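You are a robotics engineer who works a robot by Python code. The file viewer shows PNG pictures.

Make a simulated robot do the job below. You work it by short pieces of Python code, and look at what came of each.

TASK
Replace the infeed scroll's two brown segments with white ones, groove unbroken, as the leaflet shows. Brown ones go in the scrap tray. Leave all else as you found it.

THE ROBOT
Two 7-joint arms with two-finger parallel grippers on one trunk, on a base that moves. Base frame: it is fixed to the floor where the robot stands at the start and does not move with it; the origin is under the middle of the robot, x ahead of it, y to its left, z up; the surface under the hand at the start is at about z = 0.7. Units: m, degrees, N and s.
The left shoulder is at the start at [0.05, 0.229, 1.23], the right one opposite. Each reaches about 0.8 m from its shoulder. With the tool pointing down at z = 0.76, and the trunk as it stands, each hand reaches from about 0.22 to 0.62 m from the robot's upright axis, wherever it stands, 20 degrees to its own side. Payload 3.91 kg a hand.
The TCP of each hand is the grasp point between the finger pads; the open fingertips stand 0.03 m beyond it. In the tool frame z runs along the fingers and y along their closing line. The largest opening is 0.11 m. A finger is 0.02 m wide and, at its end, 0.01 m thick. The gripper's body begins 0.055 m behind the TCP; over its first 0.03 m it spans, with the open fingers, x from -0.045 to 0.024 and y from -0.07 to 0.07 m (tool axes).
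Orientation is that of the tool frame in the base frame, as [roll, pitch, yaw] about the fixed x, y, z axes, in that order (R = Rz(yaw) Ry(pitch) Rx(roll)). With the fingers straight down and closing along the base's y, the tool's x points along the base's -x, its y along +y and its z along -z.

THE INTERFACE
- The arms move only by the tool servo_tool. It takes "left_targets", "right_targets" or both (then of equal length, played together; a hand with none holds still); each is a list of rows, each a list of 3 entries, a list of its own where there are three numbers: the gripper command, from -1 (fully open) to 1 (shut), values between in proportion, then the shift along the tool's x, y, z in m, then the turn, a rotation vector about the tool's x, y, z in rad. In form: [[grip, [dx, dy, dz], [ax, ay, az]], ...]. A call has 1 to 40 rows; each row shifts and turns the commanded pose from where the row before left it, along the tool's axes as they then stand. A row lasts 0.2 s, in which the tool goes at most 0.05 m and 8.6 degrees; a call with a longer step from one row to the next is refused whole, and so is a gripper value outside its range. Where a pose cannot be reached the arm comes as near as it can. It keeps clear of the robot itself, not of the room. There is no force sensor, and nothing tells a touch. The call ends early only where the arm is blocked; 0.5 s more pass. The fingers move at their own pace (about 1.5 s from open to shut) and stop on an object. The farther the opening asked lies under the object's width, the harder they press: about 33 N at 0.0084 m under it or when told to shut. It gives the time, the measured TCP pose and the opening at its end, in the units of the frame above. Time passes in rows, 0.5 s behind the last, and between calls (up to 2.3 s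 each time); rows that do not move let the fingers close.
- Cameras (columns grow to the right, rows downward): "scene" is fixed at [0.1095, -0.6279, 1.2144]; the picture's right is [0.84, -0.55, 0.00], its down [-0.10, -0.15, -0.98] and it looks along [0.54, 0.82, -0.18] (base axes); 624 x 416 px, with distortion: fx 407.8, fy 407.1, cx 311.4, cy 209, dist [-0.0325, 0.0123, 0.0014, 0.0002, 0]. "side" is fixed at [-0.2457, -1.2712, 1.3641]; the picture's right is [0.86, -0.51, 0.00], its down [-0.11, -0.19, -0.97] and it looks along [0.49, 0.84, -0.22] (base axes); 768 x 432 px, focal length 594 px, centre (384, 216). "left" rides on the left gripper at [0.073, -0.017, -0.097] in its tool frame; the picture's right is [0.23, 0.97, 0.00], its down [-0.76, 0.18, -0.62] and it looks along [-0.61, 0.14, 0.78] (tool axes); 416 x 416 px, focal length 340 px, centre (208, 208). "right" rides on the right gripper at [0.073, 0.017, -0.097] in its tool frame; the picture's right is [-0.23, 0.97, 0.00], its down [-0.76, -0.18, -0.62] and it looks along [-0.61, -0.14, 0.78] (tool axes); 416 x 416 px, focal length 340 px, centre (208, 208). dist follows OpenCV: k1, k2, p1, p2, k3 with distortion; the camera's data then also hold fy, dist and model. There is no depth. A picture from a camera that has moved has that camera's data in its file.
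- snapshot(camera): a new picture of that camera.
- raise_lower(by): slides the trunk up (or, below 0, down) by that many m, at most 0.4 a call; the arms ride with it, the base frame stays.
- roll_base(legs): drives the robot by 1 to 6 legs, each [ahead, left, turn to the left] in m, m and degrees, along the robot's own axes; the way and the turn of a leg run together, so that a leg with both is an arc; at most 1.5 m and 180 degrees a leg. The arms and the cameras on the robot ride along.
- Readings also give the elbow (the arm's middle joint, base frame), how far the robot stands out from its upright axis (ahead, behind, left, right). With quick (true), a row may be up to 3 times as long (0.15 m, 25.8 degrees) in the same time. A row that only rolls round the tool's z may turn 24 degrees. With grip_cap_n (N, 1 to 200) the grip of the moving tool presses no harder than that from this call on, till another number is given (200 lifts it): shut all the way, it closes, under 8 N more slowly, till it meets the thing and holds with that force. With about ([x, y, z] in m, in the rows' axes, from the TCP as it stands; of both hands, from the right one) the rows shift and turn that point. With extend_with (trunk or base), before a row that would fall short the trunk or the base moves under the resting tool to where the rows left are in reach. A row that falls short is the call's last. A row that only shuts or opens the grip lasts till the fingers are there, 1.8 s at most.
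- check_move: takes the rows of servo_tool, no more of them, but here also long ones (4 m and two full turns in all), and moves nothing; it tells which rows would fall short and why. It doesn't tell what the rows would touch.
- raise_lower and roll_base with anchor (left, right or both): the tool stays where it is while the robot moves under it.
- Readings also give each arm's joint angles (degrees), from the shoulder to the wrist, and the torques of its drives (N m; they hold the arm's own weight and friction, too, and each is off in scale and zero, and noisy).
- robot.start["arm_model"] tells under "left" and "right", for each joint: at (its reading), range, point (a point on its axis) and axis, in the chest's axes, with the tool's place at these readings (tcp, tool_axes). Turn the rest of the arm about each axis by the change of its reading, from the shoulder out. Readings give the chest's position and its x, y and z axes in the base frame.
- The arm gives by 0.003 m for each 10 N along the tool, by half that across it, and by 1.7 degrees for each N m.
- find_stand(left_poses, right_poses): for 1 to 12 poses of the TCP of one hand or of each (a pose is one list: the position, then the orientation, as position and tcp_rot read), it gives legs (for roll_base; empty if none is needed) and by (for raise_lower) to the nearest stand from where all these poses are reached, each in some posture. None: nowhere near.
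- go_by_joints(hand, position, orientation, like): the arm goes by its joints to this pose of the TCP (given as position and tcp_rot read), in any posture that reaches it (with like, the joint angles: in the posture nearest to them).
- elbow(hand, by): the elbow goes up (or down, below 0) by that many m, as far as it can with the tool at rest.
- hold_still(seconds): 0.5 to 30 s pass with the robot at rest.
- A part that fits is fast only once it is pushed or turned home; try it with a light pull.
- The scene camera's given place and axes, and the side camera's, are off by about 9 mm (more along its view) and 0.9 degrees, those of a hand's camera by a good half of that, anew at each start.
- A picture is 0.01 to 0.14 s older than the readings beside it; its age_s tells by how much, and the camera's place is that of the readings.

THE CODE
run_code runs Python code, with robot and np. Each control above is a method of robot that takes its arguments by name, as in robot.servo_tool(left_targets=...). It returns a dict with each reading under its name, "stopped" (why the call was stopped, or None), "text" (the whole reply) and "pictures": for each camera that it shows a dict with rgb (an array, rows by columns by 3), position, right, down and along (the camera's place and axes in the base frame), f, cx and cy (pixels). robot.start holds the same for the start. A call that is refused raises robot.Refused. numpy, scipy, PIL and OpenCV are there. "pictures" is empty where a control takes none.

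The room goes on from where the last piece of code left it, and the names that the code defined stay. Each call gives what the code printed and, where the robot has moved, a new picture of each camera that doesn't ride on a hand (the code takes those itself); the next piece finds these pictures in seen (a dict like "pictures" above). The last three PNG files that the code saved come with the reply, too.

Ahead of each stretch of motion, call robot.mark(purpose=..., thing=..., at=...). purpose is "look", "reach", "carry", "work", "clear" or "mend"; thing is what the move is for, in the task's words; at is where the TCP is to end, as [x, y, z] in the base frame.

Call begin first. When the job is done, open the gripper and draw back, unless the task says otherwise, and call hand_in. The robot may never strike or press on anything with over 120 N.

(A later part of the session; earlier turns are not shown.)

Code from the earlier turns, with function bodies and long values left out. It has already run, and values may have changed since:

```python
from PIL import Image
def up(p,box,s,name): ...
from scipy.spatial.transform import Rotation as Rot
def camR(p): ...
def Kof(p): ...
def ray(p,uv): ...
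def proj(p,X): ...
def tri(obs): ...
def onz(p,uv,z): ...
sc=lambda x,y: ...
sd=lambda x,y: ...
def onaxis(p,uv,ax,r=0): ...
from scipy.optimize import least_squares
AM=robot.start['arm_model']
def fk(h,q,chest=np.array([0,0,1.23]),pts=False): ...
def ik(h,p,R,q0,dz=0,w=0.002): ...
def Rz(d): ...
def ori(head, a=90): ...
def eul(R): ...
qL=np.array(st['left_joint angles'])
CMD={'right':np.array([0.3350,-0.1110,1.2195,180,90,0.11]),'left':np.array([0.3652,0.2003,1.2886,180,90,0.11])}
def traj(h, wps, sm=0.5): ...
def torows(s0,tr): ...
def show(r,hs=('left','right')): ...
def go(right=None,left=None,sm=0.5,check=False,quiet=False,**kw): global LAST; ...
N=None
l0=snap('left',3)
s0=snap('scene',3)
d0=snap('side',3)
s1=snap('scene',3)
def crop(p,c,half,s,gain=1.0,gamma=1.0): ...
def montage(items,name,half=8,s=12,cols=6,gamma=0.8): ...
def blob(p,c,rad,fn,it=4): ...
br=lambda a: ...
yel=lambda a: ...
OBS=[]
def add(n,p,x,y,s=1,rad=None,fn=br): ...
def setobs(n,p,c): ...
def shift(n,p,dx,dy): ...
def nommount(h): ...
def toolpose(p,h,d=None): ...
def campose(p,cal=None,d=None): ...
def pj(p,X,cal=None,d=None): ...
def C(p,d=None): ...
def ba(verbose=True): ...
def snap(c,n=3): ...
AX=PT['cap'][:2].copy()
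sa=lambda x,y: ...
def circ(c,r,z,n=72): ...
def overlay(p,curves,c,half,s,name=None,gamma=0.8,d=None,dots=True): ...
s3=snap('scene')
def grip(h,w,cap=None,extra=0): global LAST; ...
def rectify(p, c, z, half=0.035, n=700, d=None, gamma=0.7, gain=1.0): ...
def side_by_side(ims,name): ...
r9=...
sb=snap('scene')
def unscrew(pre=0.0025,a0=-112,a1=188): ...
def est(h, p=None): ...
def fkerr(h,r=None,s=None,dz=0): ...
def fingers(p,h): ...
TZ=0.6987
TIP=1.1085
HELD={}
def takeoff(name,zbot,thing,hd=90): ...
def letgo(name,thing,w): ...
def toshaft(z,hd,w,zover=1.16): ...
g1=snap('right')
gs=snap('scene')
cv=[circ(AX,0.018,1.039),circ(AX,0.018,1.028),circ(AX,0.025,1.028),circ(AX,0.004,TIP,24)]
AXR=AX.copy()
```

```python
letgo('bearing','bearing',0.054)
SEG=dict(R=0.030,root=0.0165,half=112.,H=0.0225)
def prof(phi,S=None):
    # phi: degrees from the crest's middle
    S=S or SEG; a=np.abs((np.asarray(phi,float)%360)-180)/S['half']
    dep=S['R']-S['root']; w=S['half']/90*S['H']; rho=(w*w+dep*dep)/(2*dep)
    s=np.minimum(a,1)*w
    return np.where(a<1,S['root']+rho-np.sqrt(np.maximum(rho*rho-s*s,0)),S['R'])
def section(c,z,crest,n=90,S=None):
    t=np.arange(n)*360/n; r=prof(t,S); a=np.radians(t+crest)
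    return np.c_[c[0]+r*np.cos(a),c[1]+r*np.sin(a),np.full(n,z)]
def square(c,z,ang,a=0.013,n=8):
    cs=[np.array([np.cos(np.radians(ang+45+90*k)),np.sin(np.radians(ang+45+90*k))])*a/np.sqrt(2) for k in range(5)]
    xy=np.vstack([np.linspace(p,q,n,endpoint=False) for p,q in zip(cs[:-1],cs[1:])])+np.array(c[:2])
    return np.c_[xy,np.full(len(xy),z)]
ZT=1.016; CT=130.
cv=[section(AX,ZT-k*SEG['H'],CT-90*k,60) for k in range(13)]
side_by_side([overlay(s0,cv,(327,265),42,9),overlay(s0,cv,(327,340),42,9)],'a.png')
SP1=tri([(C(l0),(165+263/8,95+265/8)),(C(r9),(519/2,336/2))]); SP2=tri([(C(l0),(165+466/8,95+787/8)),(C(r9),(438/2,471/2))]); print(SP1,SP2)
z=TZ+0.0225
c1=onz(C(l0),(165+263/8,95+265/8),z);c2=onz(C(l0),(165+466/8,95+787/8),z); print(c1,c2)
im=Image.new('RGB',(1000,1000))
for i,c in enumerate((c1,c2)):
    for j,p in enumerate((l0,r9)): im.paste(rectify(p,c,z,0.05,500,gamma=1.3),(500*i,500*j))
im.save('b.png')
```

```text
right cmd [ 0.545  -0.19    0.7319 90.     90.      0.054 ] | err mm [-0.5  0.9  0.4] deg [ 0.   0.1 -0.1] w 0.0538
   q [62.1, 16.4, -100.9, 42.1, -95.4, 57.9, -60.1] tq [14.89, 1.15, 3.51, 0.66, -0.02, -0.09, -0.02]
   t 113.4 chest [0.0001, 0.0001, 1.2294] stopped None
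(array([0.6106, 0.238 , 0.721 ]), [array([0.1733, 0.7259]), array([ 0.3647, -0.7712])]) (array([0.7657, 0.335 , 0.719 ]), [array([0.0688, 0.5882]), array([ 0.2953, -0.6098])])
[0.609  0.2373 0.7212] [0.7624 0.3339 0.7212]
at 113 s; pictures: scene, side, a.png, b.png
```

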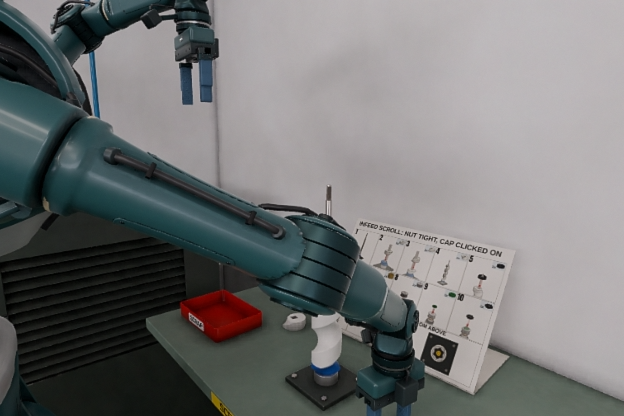

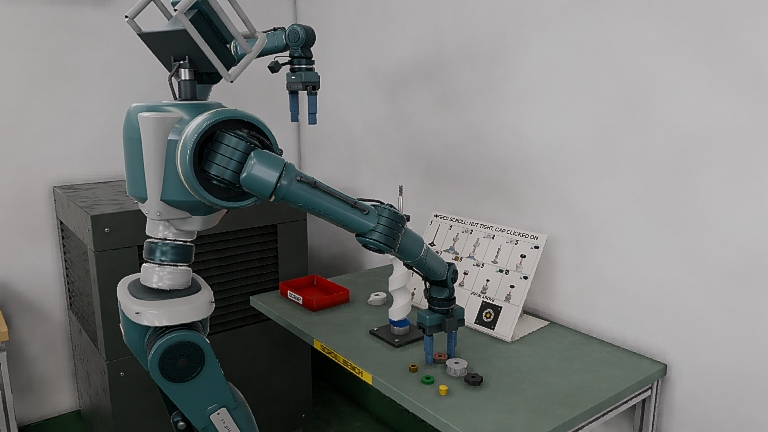

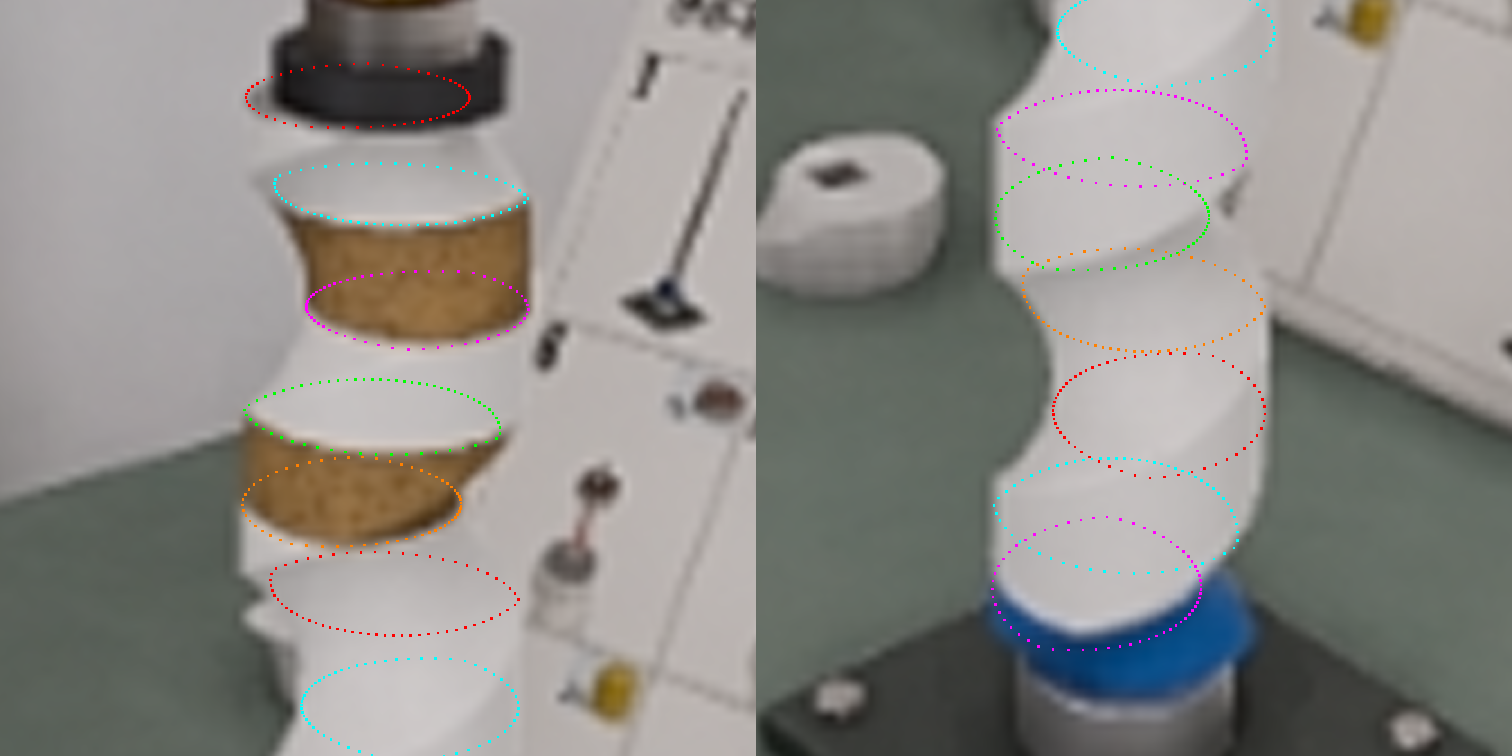

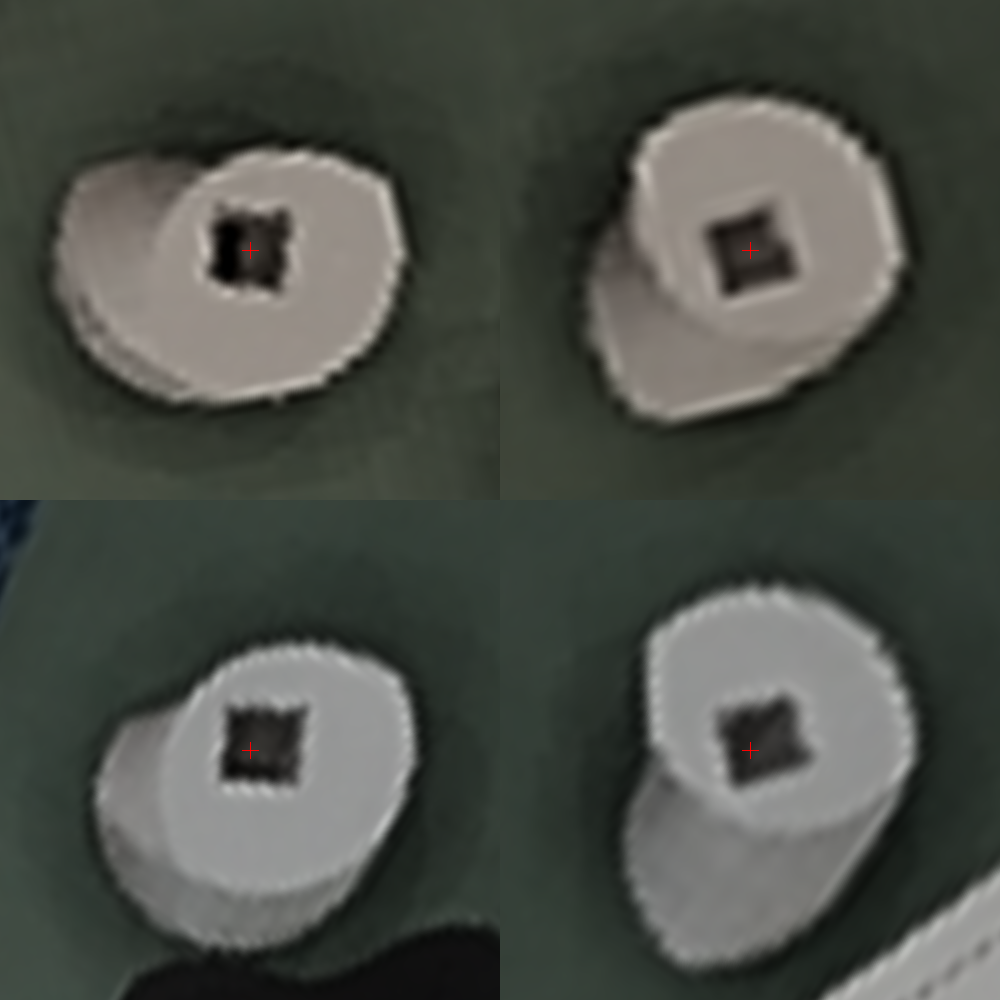

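```python
def box(p,h,lo,hi,n=8):
    t,R=toolpose(p,h); cs=[]
    for i in range(3):
        for a in(0,1):
            for b in(0,1):
                u=np.zeros((n,3)); j,k=[x for x in range(3) if x!=i]
                u[:,i]=np.linspace(lo[i],hi[i],n); u[:,j]=(lo[j],hi[j])[a]; u[:,k]=(lo[k],hi[k])[b]; cs.append(u)
    return np.vstack(cs)@R.T+t
ims=[]
for p,c in((s1,(295,70)),(s3,(335,120)),(sb,(345,135))):
    t,R=toolpose(p,'right')
    ims.append(overlay(p,[box(p,'right',(-0.024,-0.056,-0.11),(0.024,0.056,-0.055)),box(p,'right',(-0.045,-0.02,-0.10),(-0.024,0.02,-0.055),4),np.array([t+R@np.array([0.0738,0.0117,-0.095])])],c,55,5,gamma=0.55))
side_by_side(ims,'a.png')
side_by_side([crop(s0,(222,315),50,7),crop(l0,(285,65),70,5)],'b.png')
side_by_side([crop(d0,(315,292),45,8),crop(r9,(370,160),60,6)],'c.png')
```

```text
at 113 s; pictures: a.png, b.png, c.png
```

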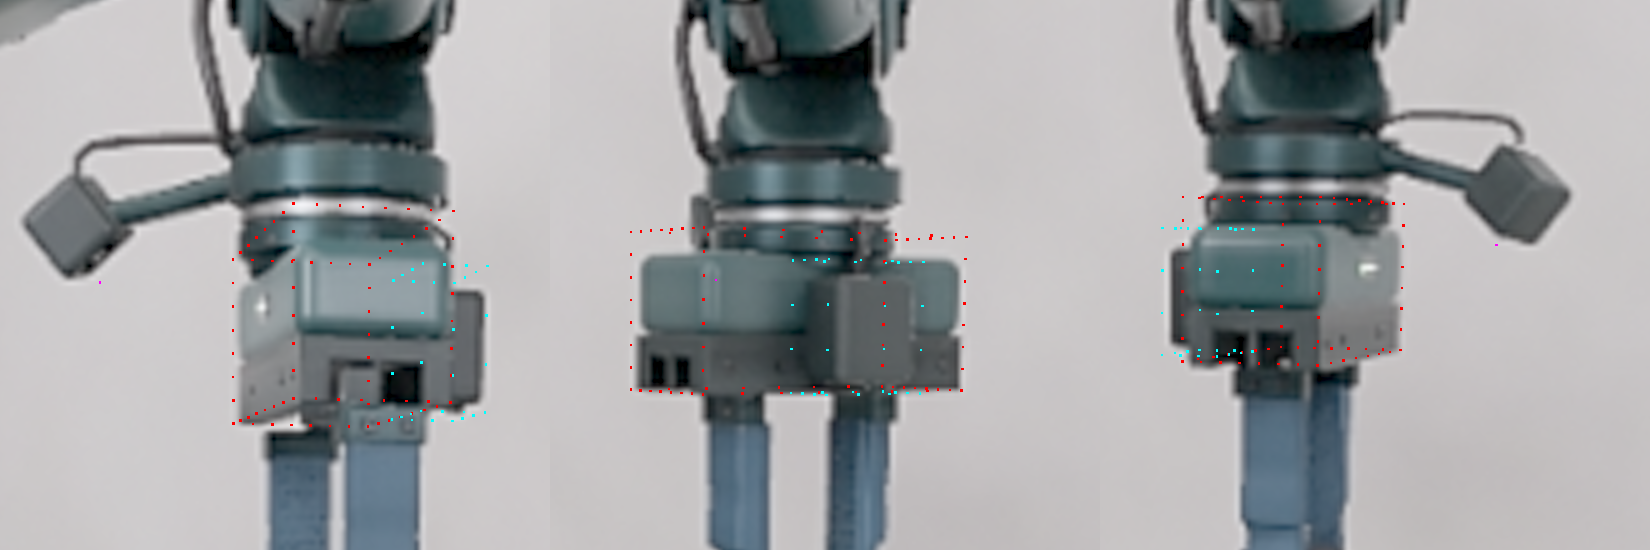

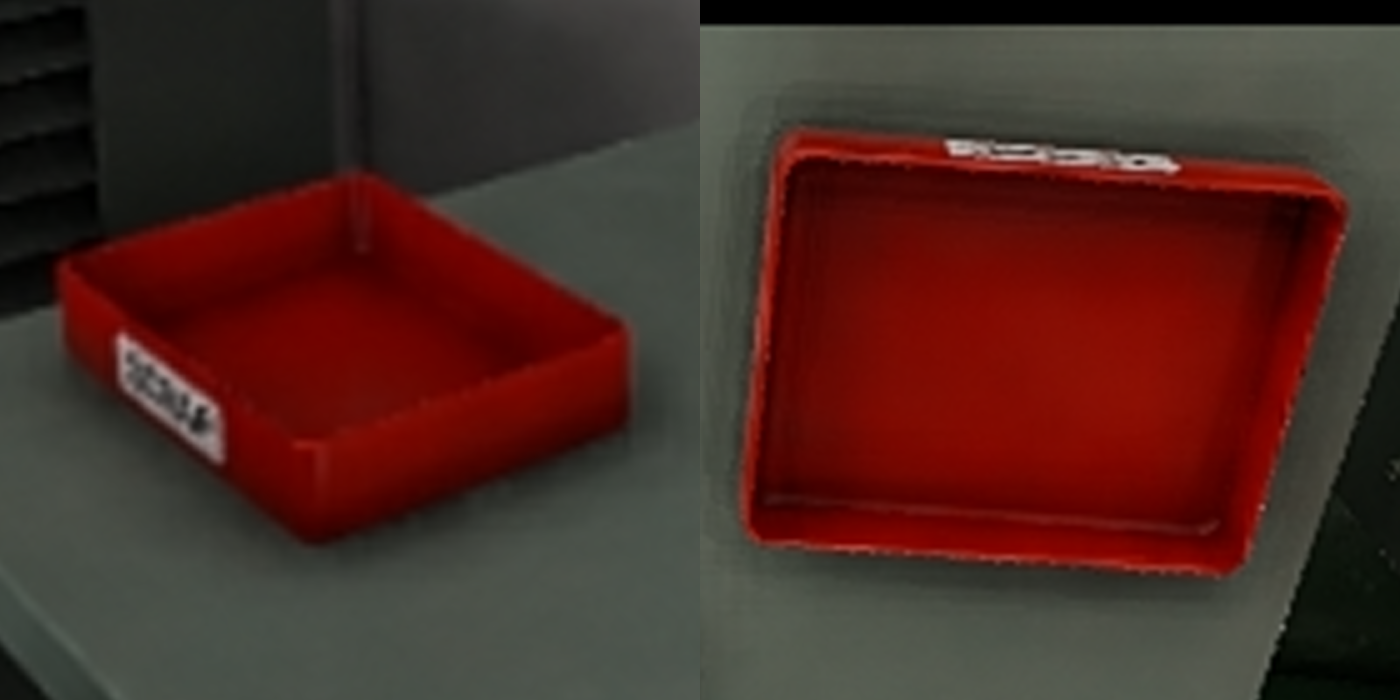

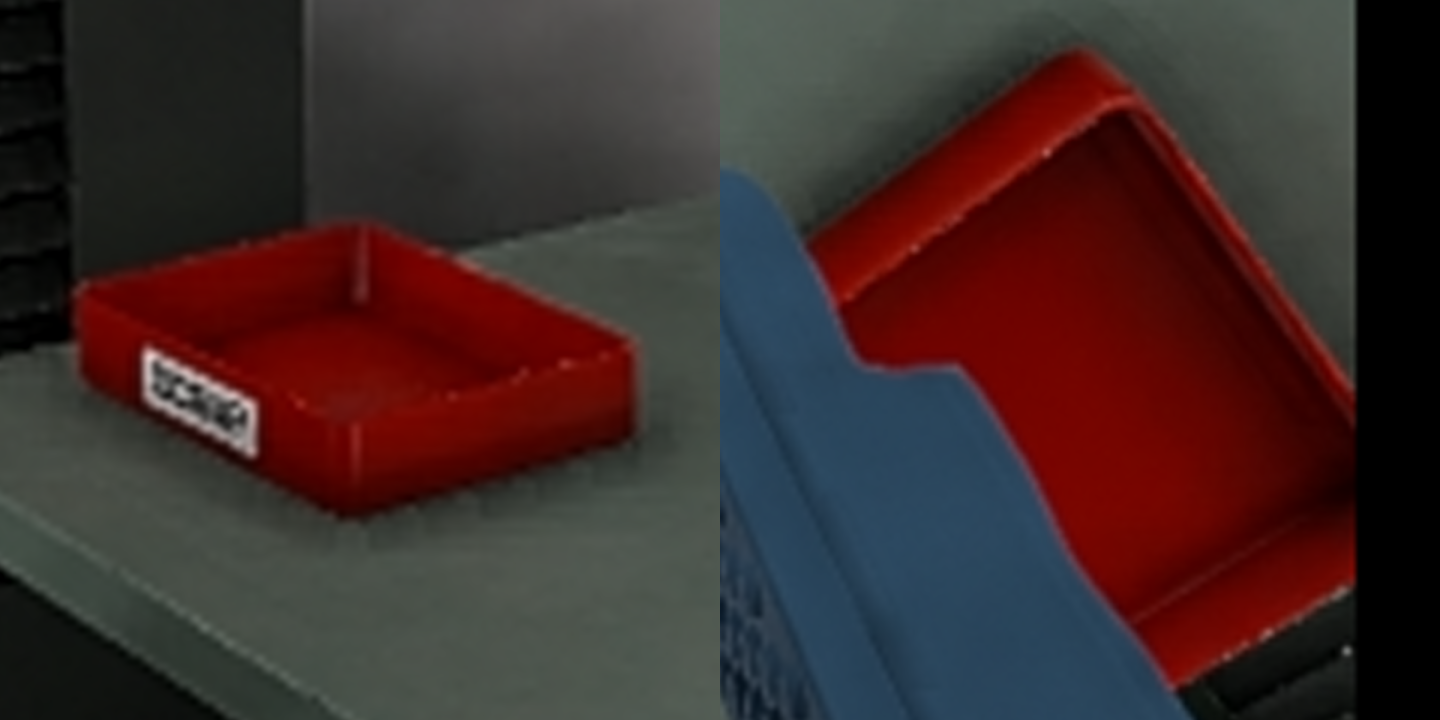

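```python
S=C(s0);L0=C(l0)
for nm,a,b in[('nr',(315,442),(787,160)),('br',(630,322),(748,541)),('bl',(357,170),(1240,574)),('nl',(57,265),(1347,203))]:
    print(nm,tri([(S,(172+a[0]/7,265+a[1]/7)),(L0,(215+(b[0]-700)/5,-5+b[1]/5))]))
print('floor corner',onz(S,(172+315/7,265+545/7),TZ))
# segment surface samples in the segment's frame (mid crest along +x)
def segpts(S=None,nz=24,nt=240):
    S=S or SEG; zz=np.linspace(0,S['H'],nz); return np.vstack([section((0,0),z,-45+90*z/S['H'],nt,S) for z in zz])
SP=segpts()
def contacts(rel,a=40,s0=0.003,z0=0.002):
    # rel = heading - mid crest; returns supports left/right and the contact points (forward, z)
    u=SP@Rz(rel); f,l,z=u[:,0],u[:,1],u[:,2]; A=np.radians(a)
    al=(f-s0)*np.cos(A)-(z-z0)*np.sin(A); up_=(f-s0)*np.sin(A)+(z-z0)*np.cos(A)
    m=(al<=0)&(up_>=0)&(up_<=0.02); out=[]
    for sg in(1,-1):
        v=np.where(m,sg*l,-1); k=v>v.max()-0.0003
        out.append((round(v.max()*1e3,1),np.round([f[k].mean()*1e3,z[k].min()*1e3,z[k].max()*1e3],1).tolist()))
    return out
for rel in(-90,-100,-110,-135,-160,10,20,30,70,80,85,90,95,100,110): print(rel,contacts(rel),contacts(rel,s0=0.0))
def tcp_for(c,zbot,head,a=40,s0=0.003,z0=0.002,lat=0.0):
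    R=ori(head,a); corner=np.array([c[0],c[1],zbot+z0])+Rz(head)@np.array([s0,lat,0])
    return corner-R@np.array([-0.01,0,0.03])
for nm,q0 in(('same',qL),('flip',np.array([120,40,-100,90,-48,70,0.]))):
    for lab,c,zb,hd,dz in[('over',AX,1.125,-83,0),('over',AX,1.125,-40,0),('over',AX,1.125,17,0),('B2',AX,0.926,-83,0),('B1',AX,0.971,17,0),('over',AX,1.125,-83,-0.2),('over',AX,1.125,17,-0.2),('sp1',(0.61,0.238),TZ,-3,0),('sp1',(0.61,0.238),TZ,-3,-0.15),('sp2',(0.765,0.335),TZ,25,-0.2),('sp2',(0.765,0.335),TZ,25,-0.25),('tray',(0.46,0.36),TZ+0.01,0,0)]:
        q,e=ik('left',tcp_for(c,zb,hd),ori(hd,40),q0,dz)
        print(nm,lab,hd,dz,np.round(q),round(e,3),np.round(fk('left',q,np.array([0,0,1.23+dz]),True)[2][3],2))
```

```text
nr (array([0.4045, 0.2529, 0.7415]), [array([-0.5071,  0.1364]), array([-0.349 ,  0.7117])])
br (array([0.5346, 0.2746, 0.7452]), [array([-0.1225,  0.0516]), array([-0.085 ,  0.1607])])
bl (array([0.5014, 0.4661, 0.7453]), [array([ 0.2482, -0.0749]), array([ 0.2243, -0.3429])])
nl (array([0.3707, 0.4455, 0.7406]), [array([ 0.2941, -0.0463]), array([ 0.2942, -0.4442])])
floor corner [0.4069 0.261  0.6987]
-90 [(np.float64(30.0), [0.2, 2.9, 22.5]), (np.float64(19.2), [-6.9, 22.5, 22.5])] [(np.float64(30.0), [-0.1, 2.9, 22.5]), (np.float64(19.2), [-6.9, 22.5, 22.5])]
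-100 [(np.float64(30.0), [0.2, 2.9, 22.5]), (np.float64(20.5), [-8.5, 22.5, 22.5])] [(np.float64(30.0), [-0.1, 2.9, 22.5]), (np.float64(20.5), [-8.5, 22.5, 22.5])]
-110 [(np.float64(30.0), [0.2, 2.9, 22.5]), (np.float64(22.2), [-10.4, 22.5, 22.5])] [(np.float64(30.0), [-0.1, 2.9, 22.5]), (np.float64(22.2), [-10.4, 22.5, 22.5])]
-135 [(np.float64(30.0), [0.1, 2.9, 18.6]), (np.float64(27.7), [-10.6, 22.5, 22.5])] [(np.float64(30.0), [-0.3, 2.9, 18.6]), (np.float64(27.7), [-10.6, 22.5, 22.5])]
-160 [(np.float64(30.0), [0.2, 2.9, 11.7]), (np.float64(30.0), [-2.0, 20.5, 22.5])] [(np.float64(30.0), [-0.6, 2.9, 11.7]), (np.float64(30.0), [-2.0, 20.5, 22.5])]
10 [(np.float64(30.0), [0.7, 17.6, 22.5]), (np.float64(30.0), [1.7, 2.9, 9.8])] [(np.float64(30.0), [0.7, 17.6, 22.5]), (np.float64(30.0), [0.5, 2.9, 9.8])]
20 [(np.float64(30.0), [2.0, 20.5, 22.5]), (np.float64(30.0), [1.2, 2.9, 11.7])] [(np.float64(30.0), [2.0, 20.5, 22.5]), (np.float64(30.0), [0.3, 2.9, 11.7])]
30 [(np.float64(29.7), [4.3, 22.5, 22.5]), (np.float64(30.0), [0.9, 2.9, 14.7])] [(np.float64(29.7), [4.3, 22.5, 22.5]), (np.float64(30.0), [0.2, 2.9, 14.7])]
70 [(np.float64(22.2), [7.9, 22.5, 22.5]), (np.float64(30.0), [0.3, 2.9, 22.5])] [(np.float64(21.9), [5.6, 22.5, 22.5]), (np.float64(30.0), [-0.0, 2.9, 22.5])]
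80 [(np.float64(20.5), [6.9, 22.5, 22.5]), (np.float64(30.0), [0.2, 2.9, 22.5])] [(np.float64(20.4), [5.1, 22.5, 22.5]), (np.float64(30.0), [-0.1, 2.9, 22.5])]
85 [(np.float64(19.8), [6.6, 22.5, 22.5]), (np.float64(30.0), [0.2, 2.9, 22.5])] [(np.float64(19.8), [4.8, 22.5, 22.5]), (np.float64(30.0), [-0.1, 2.9, 22.5])]
90 [(np.float64(19.2), [6.0, 22.5, 22.5]), (np.float64(30.0), [0.3, 2.9, 22.5])] [(np.float64(19.2), [4.6, 22.5, 22.5]), (np.float64(30.0), [-0.0, 2.9, 22.5])]
95 [(np.float64(18.6), [5.7, 22.5, 22.5]), (np.float64(30.0), [0.2, 2.9, 22.5])] [(np.float64(18.6), [4.1, 22.5, 22.5]), (np.float64(30.0), [-0.1, 2.9, 22.5])]
100 [(np.float64(18.1), [5.2, 22.5, 22.5]), (np.float64(30.0), [0.2, 2.9, 22.5])] [(np.float64(18.4), [1.3, 2.9, 22.5]), (np.float64(30.0), [-0.1, 2.9, 22.5])]
110 [(np.float64(18.4), [-0.1, 2.9, 6.8]), (np.float64(30.0), [0.2, 2.9, 22.5])] [(np.float64(19.3), [-1.3, 2.9, 4.9]), (np.float64(30.0), [-0.1, 2.9, 22.5])]
same over -83 0 [ 117.   25. -123.   84.  163.  -39.  117.] 0.001 [0.31 0.35 1.35]
same over -40 0 [ 140.   10. -146.  103.  156.   -2.  171.] 2.2 [0.26 0.27 1.45]
same over 17 0 [ 132.   -6. -126.   94.   82.  -68.  -65.] 0.002 [0.29 0.18 1.42]
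same B2 -83 0 [  92.   23. -123.   77.  161.  -27.  100.] 0.001 [0.34 0.33 1.23]
same B1 17 0 [ 117.  -17. -141.   91.   70.  -61.  -46.] 0.002 [0.32 0.13 1.35]
same over -83 -0.2 [ 130.   20. -114.   65.  163.  -64.  131.] 0.001 [0.28 0.32 1.22]
same over 17 -0.2 [ 142.   -1. -112.   75.   96.  -82.  -94.] 0.003 [0.25 0.21 1.27]
same sp1 -3 0 [  63.   25. -128.   57.  163.   28.  137.] 0.722 [0.3  0.35 1.09]
same sp1 -3 -0.15 [  92.   35. -146.   87.  163.   32.  145.] 3.289 [0.31 0.4  1.07]
same sp2 25 -0.2 [  85.   12. -146.   30.   82.  -27. -103.] 0.011 [0.35 0.28 0.98]
same sp2 25 -0.25 [  93.   15. -146.   40.   80.  -30. -101.] 0.007 [0.35 0.3  0.98]
same tray 0 0 [  49.   58. -111.   88.  147.   37.  129.] 0.003 [0.18 0.48 1.11]
flip over -83 0 [ 97.  31. -93.  84. -54.  50. -41.] 0.001 [0.32 0.37 1.26]
flip over -40 0 [ 102.   31.  -96.  107. -115.   49.   49.] 0.003 [0.32 0.37 1.29]
flip over 17 0 [ 119.    1. -113.   94. -110.   82.  111.] 0.002 [0.32 0.22 1.38]
flip B2 -83 0 [ 75.  28. -95.  77. -59.  38. -57.] 0.002 [0.32 0.36 1.16]
flip B1 17 0 [  94.    1. -114.   91. -134.   86.  118.] 0.003 [0.36 0.21 1.24]
flip over -83 -0.2 [116.  23. -86.  65. -44.  71. -36.] 0.001 [0.31 0.33 1.16]
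flip over 17 -0.2 [ 146.   -3. -118.   75.  -78.   77.   85.] 0.002 [0.23 0.2  1.28]
flip sp1 -3 0 [  20.   -8.   22.   57. -163.   28.  -40.] 0.716 [0.17 0.19 0.95]
flip sp1 -3 -0.15 [  50.   45.  -75.   89. -163.   44.   65.] 0.21 [0.23 0.43 0.93]
flip sp2 25 -0.2 [  82.   15. -131.   30. -111.   31.   75.] 0.005 [0.35 0.29 0.97]
flip sp2 25 -0.25 [  88.   20. -125.   40. -116.   37.   75.] 0.004 [0.35 0.32 0.96]
flip tray 0 0 [ -11.   25.   -3.   88. -158.   26.    3.] 0.004 [0.01 0.36 0.95]
at 113 s; pictures: none, as the robot has not moved
```

```python
def sols(h,p,R,dz,n=24,seed=0):
    rng=np.random.default_rng(seed); rg=np.array(AM[h]['range'],float); out=[]
    for j3 in np.arange(-140,-20,15):
        for w in([-100,50,50],[80,-50,-100],[-160,30,0],[160,30,120],[20,-30,-100]):
            q0=np.r_[80,25,j3,80,w]; ch=np.array([0,0,1.23+dz])
            def f(x):
                q=np.r_[x[:2],j3,x[2:]]; pp,RR=fk(h,q,ch); return np.r_[(pp-p)*100,Rot.from_matrix(RR@R.T).as_rotvec()*20]
            s=least_squares(f,np.delete(q0,2),method='lm',max_nfev=150)
            if np.linalg.norm(s.fun)<1e-3:
                q=(np.r_[s.x[:2],j3,s.x[2:]]+180)%360-180
                if q[3]<0: continue
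                if q[5]<0: q[4]=(q[4]+360)%360-180; q[6]=(q[6]+360)%360-180; q[5]=-q[5]
                out.append(q); break
    return out
for lab,c,zb,hd,dzs in[('sp1',(0.61,0.238),TZ,0,(-0.1,-0.2,-0.3)),('tray',(0.46,0.38),TZ+0.01,30,(-0.1,-0.2)),('over',AX,1.125,-80,(-0.2,))]:
    for dz in dzs:
        print(lab,hd,dz)
        for q in sols('left',tcp_for(c,zb,hd),ori(hd,40),dz): print('   ',np.round(q),np.round(fk('left',q,np.array([0,0,1.23+dz]),True)[2][3],2))
```

```text
sp1 0 -0.1
    [  84.   29. -140.   81. -175.   37.  128.] [0.32 0.37 1.09]
    [  77.   35. -125.   81. -174.   38.  113.] [0.3  0.4  1.06]
    [  68.   39. -110.   81. -173.   39.  100.] [0.28 0.41 1.03]
    [  58.   41.  -95.   81. -172.   40.   88.] [0.26 0.42 1.  ]
    [  49.   40.  -80.   81. -172.   41.   76.] [0.24 0.42 0.97]
    [  39.   38.  -65.   81. -172.   42.   65.] [0.22 0.41 0.94]
    [  31.   34.  -50.   81. -173.   43.   52.] [0.2  0.39 0.91]
    [  23.   27.  -35.   81. -174.   44.   39.] [0.18 0.36 0.88]
sp1 0 -0.2
    [ 100.   36. -140.   96. -161.   39.  115.] [0.31 0.4  1.06]
    [  91.   42. -125.   96. -159.   43.  100.] [0.29 0.43 1.02]
    [  80.   46. -110.   96. -159.   46.   89.] [0.27 0.44 0.98]
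    [  69.   48.  -95.   96. -159.   49.   79.] [0.26 0.45 0.95]
    [  59.   48.  -80.   96. -160.   51.   70.] [0.24 0.44 0.92]
    [  48.   45.  -65.   96. -161.   54.   60.] [0.23 0.44 0.88]
    [  38.   41.  -50.   96. -163.   57.   50.] [0.21 0.42 0.84]
    [  29.   33.  -35.   96. -166.   60.   38.] [0.19 0.39 0.81]
sp1 0 -0.3
    [ 115.   40. -140.  104. -144.   40.  100.] [0.28 0.42 1.02]
    [ 105.   46. -125.  104. -143.   46.   88.] [0.27 0.44 0.98]
    [  94.   50. -110.  104. -143.   51.   79.] [0.26 0.46 0.94]
    [  83.   52.  -95.  104. -145.   56.   72.] [0.26 0.46 0.9 ]
    [  71.   52.  -80.  104. -146.   60.   64.] [0.25 0.46 0.87]
    [  60.   49.  -65.  104. -149.   64.   57.] [0.24 0.45 0.83]
    [  49.   45.  -50.  104. -152.   68.   48.] [0.23 0.44 0.79]
    [  39.   37.  -35.  104. -157.   73.   38.] [0.22 0.4  0.74]
tray 30 -0.1
    [  84.   54. -140.  108. -175.   66.  135.] [0.24 0.47 1.09]
    [  73.   59. -125.  108. -177.   67.  126.] [0.21 0.49 1.07]
    [  61.   62. -110.  108. -179.   67.  119.] [0.19 0.49 1.05]
    [ 49.  63. -95. 108. 180.  67. 113.] [0.17 0.5  1.03]
    [ 37.  63. -80. 108. 178.  67. 107.] [0.15 0.5  1.01]
    [ 25.  61. -65. 108. 177.  67. 100.] [0.13 0.49 0.98]
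    [ 14.  58. -50. 108. 175.  66.  93.] [0.11 0.48 0.96]
    [  4.  51. -35. 108. 173.  65.  83.] [0.08 0.46 0.93]
tray 30 -0.2
    [ 101.   65. -140.  122. -165.   69.  120.] [0.2  0.5  1.04]
    [  88.   69. -125.  122. -166.   71.  113.] [0.18 0.51 1.02]
    [  76.   71. -110.  122. -167.   72.  108.] [0.16 0.52 0.99]
    [  62.   72.  -95.  122. -168.   73.  104.] [0.15 0.52 0.98]
    [  49.   72.  -80.  122. -169.   74.   99.] [0.14 0.52 0.96]
    [  36.   71.  -65.  122. -170.   75.   95.] [0.13 0.52 0.94]
    [  23.   68.  -50.  122. -172.   76.   89.] [0.11 0.51 0.91]
    [  12.   62.  -35.  122. -174.   77.   82.] [0.1  0.5  0.88]
over -80 -0.2
    [ 143.   12. -140.   67.   12.   60.  -63.] [0.25 0.28 1.27]
    [ 137.   18. -125.   67.   -7.   59.  -53.] [0.26 0.31 1.24]
    [ 129.   22. -110.   67.  -23.   62.  -43.] [0.28 0.33 1.21]
    [121.  24. -95.  67. -38.  66. -36.] [0.3  0.34 1.18]
    [113.  23. -80.  67. -52.  71. -30.] [0.32 0.33 1.15]
    [105.  21. -65.  67. -65.  78. -25.] [0.33 0.32 1.11]
    [ 97.  17. -50.  67. -78.  86. -23.] [0.35 0.3  1.08]
    [ 91.  10. -35.  67. -91.  95. -22.] [0.36 0.27 1.05]
at 113 s; pictures: none, as the robot has not moved
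```

```python
DZ=-0.27
def lpose(c,zbot,head,w,back=0.,up=0.,s0=0.002,z0=0.002,lat=0.,a=40):
    p=tcp_for(c,zbot+up,head,a,s0-back,z0,lat); return [p[0],p[1],p[2],head,a,w]
q0=np.array([110,25,-105,85,-90,60,50.])
for lab,c,zb,hd in[('collar',AX,1.016,-30),('over',AX,1.14,-30),('over',AX,1.14,-3),('over',AX,1.14,17),('over',AX,1.14,-80),('B2',AX,0.926,-80),('B1',AX,0.971,17),('W2',AX,0.9485,-3),
    ('t1',(0.615,0.125),TZ,-20),('t2',(0.52,0.135),TZ,-25),('t3',(0.43,0.13),TZ,-30),('t3',(0.43,0.13),TZ,-50),('tray1',(0.475,0.31),TZ,-60),('tray2',(0.46,0.39),TZ,-70),('sp1',(0.61,0.238),TZ,0),('sp2',(0.765,0.335),TZ,25)]:
    s=lpose(c,zb,hd,0.07); q,e=ik('left',np.array(s[:3]),ori(hd,40),q0,DZ)
    print(lab,hd,np.round(q),round(e,3),np.round(fk('left',q,np.array([0,0,1.23+DZ]),True)[2][3],2))
pre=lpose(AX,1.016,-30,0.11,back=0.08,up=0.02)
qpre,e=ik('left',np.array(pre[:3]),ori(-30,40),q0,DZ); print(pre,qpre,e)
for t in np.linspace(0,1,9):
    p,R,J=fk('left',qL+(qpre-qL)*t,pts=True); print(np.round(p+0.03*R[:,2],2),np.round(J[5],2),np.round(J[3],2))
```

```text
collar -30 [125.  25. -95.  96. -93.  60.  49.] 0.0 [0.29 0.34 1.12]
over -30 [132.  18. -88.  75. -81.  71.  34.] 0.001 [0.27 0.31 1.16]
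over -3 [139.   8. -97.  70. -87.  81.  60.] 0.001 [0.25 0.25 1.19]
over 17 [ 141.   -4. -102.   58.  -88.   93.   72.] 0.001 [0.25 0.19 1.2 ]
over -80 [117.  13. -67.  48. -59.  86. -30.] 0.003 [0.32 0.28 1.1 ]
B2 -80 [ 94.  30. -75.  83. -66.  62. -28.] 0.002 [0.33 0.37 0.99]
B1 17 [ 130.    3. -107.   87.  -99.   85.   98.] 0.001 [0.29 0.22 1.16]
W2 -3 [ 125.   14. -103.   99. -108.   74.   87.] 0.001 [0.3  0.28 1.13]
t1 -20 [  86.   40. -104.   98. -143.   41.   66.] 0.002 [0.3  0.41 0.94]
t2 -25 [  83.   53. -104.  119. -151.   45.   69.] 0.002 [0.25 0.46 0.93]
t3 -30 [  81.   61. -107.  136. -160.   50.   72.] 0.003 [0.22 0.49 0.93]
t3 -50 [  88.   66. -112.  129. -135.   26.   36.] 0.002 [0.19 0.5  0.95]
tray1 -60 [ 80.  80. -99. 100. -46.  40. -69.] 0.004 [0.12 0.53 0.94]
tray2 -70 [ 81.  80. -99.  82. -35.  61. -91.] 0.004 [0.12 0.53 0.95]
sp1 0 [  88.   50. -107.  102. -148.   50.   81.] 0.002 [0.26 0.45 0.95]
sp2 25 [  89.   23. -119.   43. -120.   41.   74.] 0.001 [0.34 0.33 0.95]
[np.float64(0.45694444232183157), np.float64(0.03403652776603698), np.float64(1.064944072721786), -30, 40, 0.11] [130.3268  35.2442 -91.6066 110.3414 -89.813   65.3347  53.4445] 0.0004245802180056969
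[0.37 0.2  1.26] [0.37 0.2  1.48] [0.19 0.43 1.42]
[0.49 0.18 1.29] [0.36 0.19 1.48] [0.19 0.43 1.42]
[0.56 0.13 1.38] [0.36 0.17 1.47] [0.2  0.42 1.42]
[0.55 0.06 1.48] [0.36 0.16 1.47] [0.21 0.42 1.42]
[ 0.49 -0.02  1.52] [0.35 0.15 1.47] [0.22 0.41 1.41]
[ 0.42 -0.07  1.48] [0.35 0.14 1.46] [0.23 0.41 1.41]
[ 0.38 -0.08  1.4 ] [0.34 0.13 1.46] [0.24 0.4  1.41]
[ 0.41 -0.05  1.33] [0.34 0.12 1.46] [0.24 0.4  1.4 ]
[0.48 0.02 1.32] [0.33 0.11 1.46] [0.25 0.39 1.4 ]
at 113 s; pictures: none, as the robot has not moved
```

```python
robot.mark(purpose='clear',thing='bearing',at=[0.52,-0.23,0.81])
go(right=[([N,N,0.775,N,N,N],0.12),([0.52,-0.23,0.81,N,N,N],0.15)],sm=0.4)
robot.mark(purpose='reach',thing='black collar',at=[float(v) for v in pre[:3]])
tgt=np.array(pre[:3])+[0,0,-DZ]
try:
    r=robot.go_by_joints(hand='left',position=[float(v) for v in tgt],orientation=[float(v) for v in eul(ori(-30,40))],like=[float(v) for v in qpre])
    CMD['left']=np.r_[tgt,-30,40,0.11]; LAST=r; show(r); print(r['text'])
except robot.Refused as e: print('refused',e)
```

```text
right cmd [ 0.52  -0.23   0.81  90.    90.     0.054] | err mm [-0.2  0.8  1.8] deg [-0.   0.  -0.1] w 0.0538
   q [71.6, 33.5, -103.7, 69.8, -97.2, 62.5, -50.1] tq [13.8, 1.42, 5.56, 0.43, 0.09, 0.0, -0.09]
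   t 115.1 chest [-0.0, -0.0003, 1.2298] stopped None
left cmd [  0.4569   0.034    1.3349 -30.      40.       0.11  ] | err mm [-0.2  0.8 -0.4] deg [ 0.22 -0.01 -0.07] w 0.11
   q [132.9, 35.0, -94.6, 110.4, -88.4, 63.3, 53.4] tq [10.89, -0.74, 5.05, -2.91, -0.58, -0.48, 0.14]
right cmd [ 0.52  -0.23   0.81  90.    90.     0.054] | err mm [-0.4  0.6  1.7] deg [ 0.   0.1 -0.1] w 0.0538
   q [71.6, 33.5, -103.7, 69.8, -97.2, 62.6, -50.1] tq [14.08, 1.58, 5.38, 0.57, 0.01, -0.06, -0.03]
   t 120.6 chest [-0.0, -0.0005, 1.2298] stopped None
time_s: 120.6
left_position: [0.4567, 0.0348, 1.3345]
left_tcp_rot: [-179.7, -49.9, -30.3]
left_grip_width: 0.11
left_joint angles: [132.9, 35.0, -94.6, 110.4, -88.4, 63.3, 53.4]
left_joint torques: [10.89, -0.74, 5.05, -2.91, -0.58, -0.48, 0.14]
left_elbow: [0.2469, 0.3914, 1.4116]
right_position: [0.5196, -0.2294, 0.8117]
right_tcp_rot: [-179.9, 0.0, 89.9]
right_grip_width: 0.0538
right_joint angles: [71.6, 33.5, -103.7, 69.8, -97.2, 62.6, -50.1]
right_joint torques: [14.08, 1.58, 5.38, 0.57, 0.01, -0.06, -0.03]
right_elbow: [0.3067, -0.384, 1.1412]
trunk travel left (down, up): [-0.45, 0.053]
robot x, y, heading: [-0.0019, -0.0015, 0.0]
stands out: [0.576, 0.295, 0.45, 0.453]
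chest position: [-0.0, -0.0005, 1.2298]
chest axes: [[1.0, 0.0, 0.0], [0.0, 1.0, 0.0002], [0.0, -0.0002, 1.0]]
at 121 s; pictures: scene, side
```

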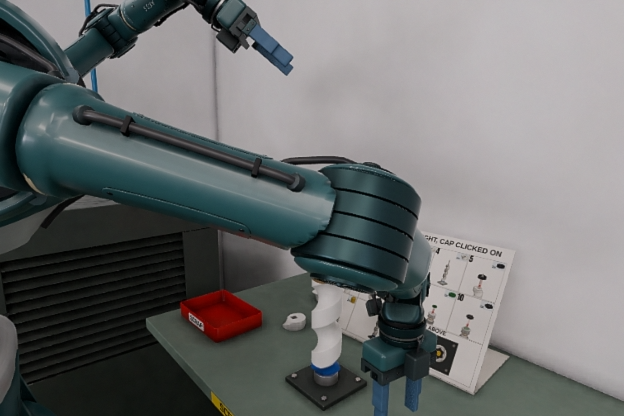

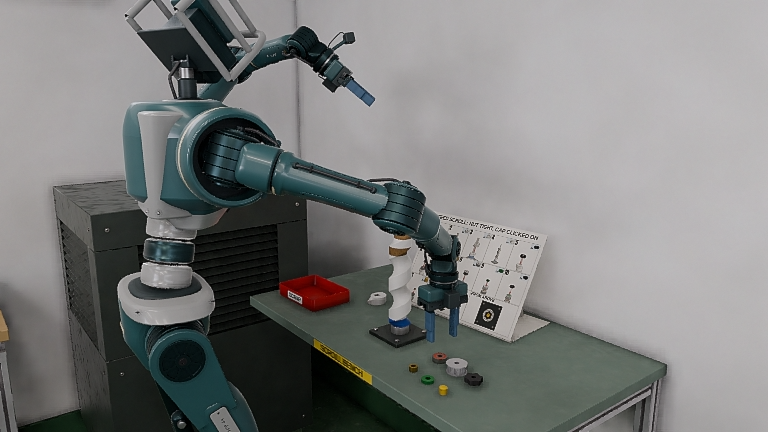

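```python
l1=snap('left')
r=robot.raise_lower(by=DZ,anchor='right'); LAST=r
print(r['text'])
CMD['left'][2]+=DZ; show(r)
l2=snap('left'); s10=snap('scene')
side_by_side([up(l1,None,2,'x.png'),up(l2,None,2,'x.png')],'a.png')
```

```text
time_s: 125.1
left_position: [0.4577, 0.0344, 1.0664]
left_tcp_rot: [-179.8, -49.9, -30.2]
left_grip_width: 0.11
left_joint angles: [132.0, 35.1, -93.6, 110.2, -88.8, 64.0, 53.3]
left_joint torques: [10.31, -0.69, 4.96, -2.46, -0.66, -0.51, 0.14]
left_elbow: [0.248, 0.392, 1.1377]
right_position: [0.5204, -0.2298, 0.8117]
right_tcp_rot: [-180.0, 0.0, 89.9]
right_grip_width: 0.0538
right_joint angles: [98.3, 42.4, -94.9, 86.5, -83.9, 91.1, -46.1]
right_joint torques: [13.19, -0.38, 6.33, -0.57, -0.04, -0.16, -0.03]
right_elbow: [0.2871, -0.4248, 0.9946]
trunk travel left (down, up): [-0.18, 0.323]
robot x, y, heading: [-0.0019, -0.0015, 0.0]
stands out: [0.576, 0.295, 0.45, 0.488]
chest position: [0.0005, -0.0011, 0.9606]
chest axes: [[1.0, 0.0, 0.0001], [0.0, 1.0, 0.0], [-0.0001, 0.0, 1.0]]
left cmd [  0.4569   0.034    1.0649 -30.      40.       0.11  ] | err mm [0.8 0.4 1.5] deg [ 0.16  0.02 -0.05] w 0.11
   q [132.0, 35.1, -93.6, 110.2, -88.8, 64.0, 53.3] tq [10.31, -0.69, 4.96, -2.46, -0.66, -0.51, 0.14]
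right cmd [ 0.52  -0.23   0.81  90.    90.     0.054] | err mm [0.4 0.2 1.7] deg [-0.   0.  -0.1] w 0.0538
   q [98.3, 42.4, -94.9, 86.5, -83.9, 91.1, -46.1] tq [13.19, -0.38, 6.33, -0.57, -0.04, -0.16, -0.03]
   t 125.1 chest [0.0005, -0.0011, 0.9606] stopped None
at 125 s; pictures: scene, side, x.png, a.png
```

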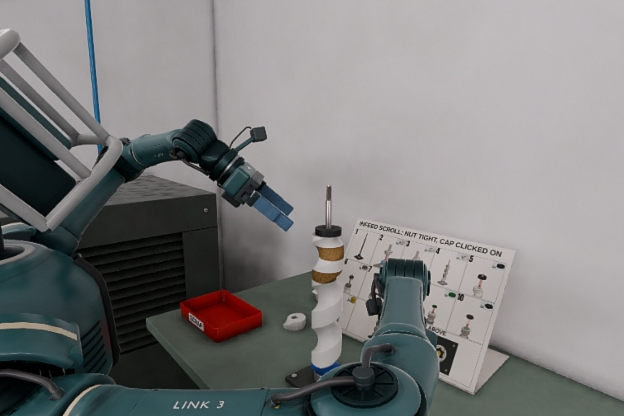

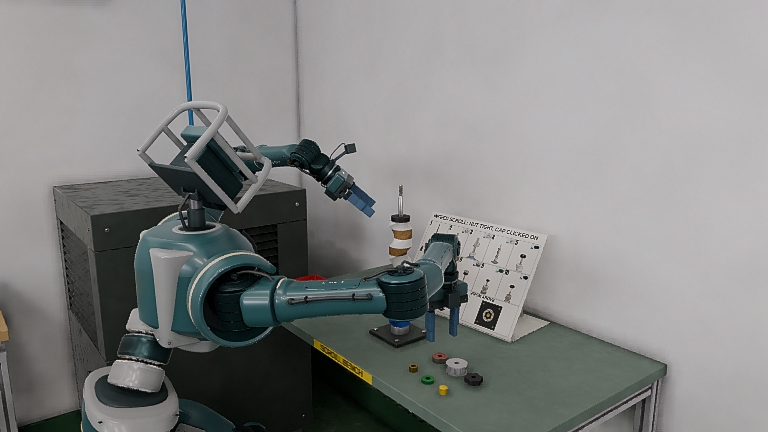

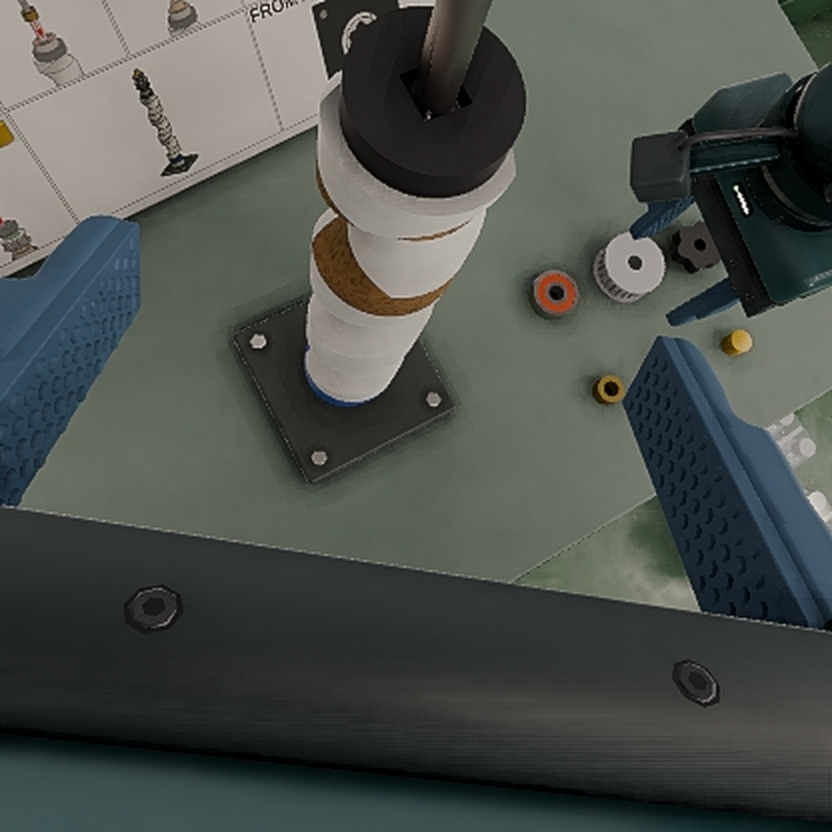

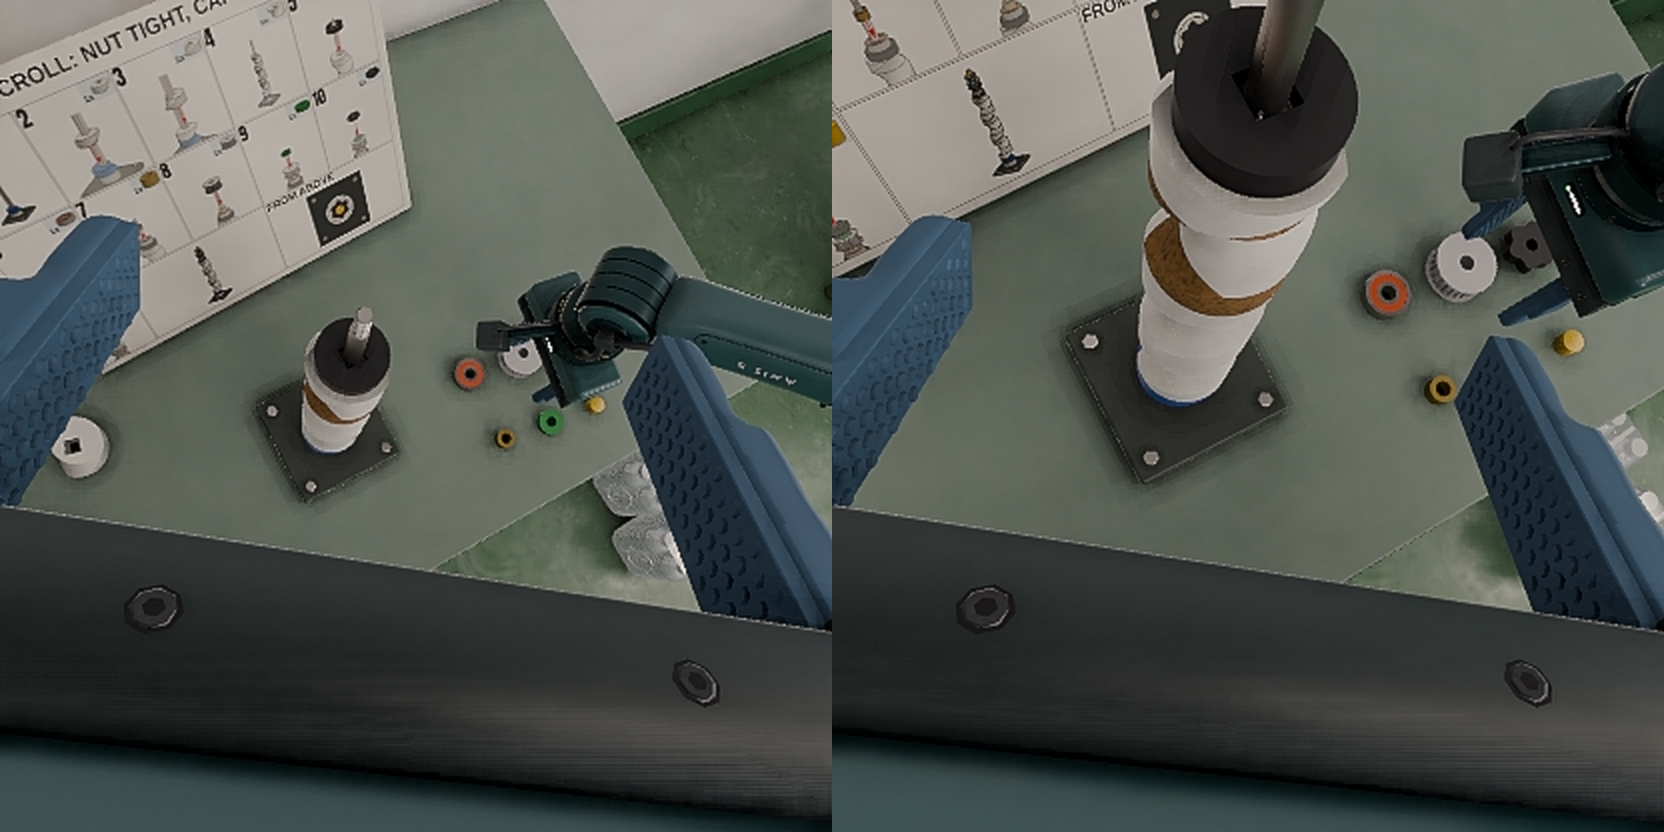

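```python
for n,x,y in[('bf',272,411),('bl',311,486),('bn',386,447)]: add(n,l1,x,y,2,5)
add('ly',l1,339,210,2,4,yel); add('lc',l1,411,207,2); add('tip',l1,364.5,314,2)
for n,x,y in[('bf',258,341),('bl',319,457),('bn',433,399)]: add(n,l2,x,y,2,7)
for n,x,y in[('br',334,23),('bl',518,32)]: add(n,r9,x,y,2,7)
add('ly',r9,95,121,2,6,yel); add('tip',r9,439,275,2)
montage([(o[0]+' %d'%o[1]['id'],o[1],o[2]) for o in OBS[-13:]],'a.png')
side_by_side([rectify(l2,AX,1.028,0.035,gamma=0.5),rectify(l2,AX,1.016,0.035,gamma=0.8)],'b.png')
```

```text
at 125 s; pictures: a.png, b.png
```

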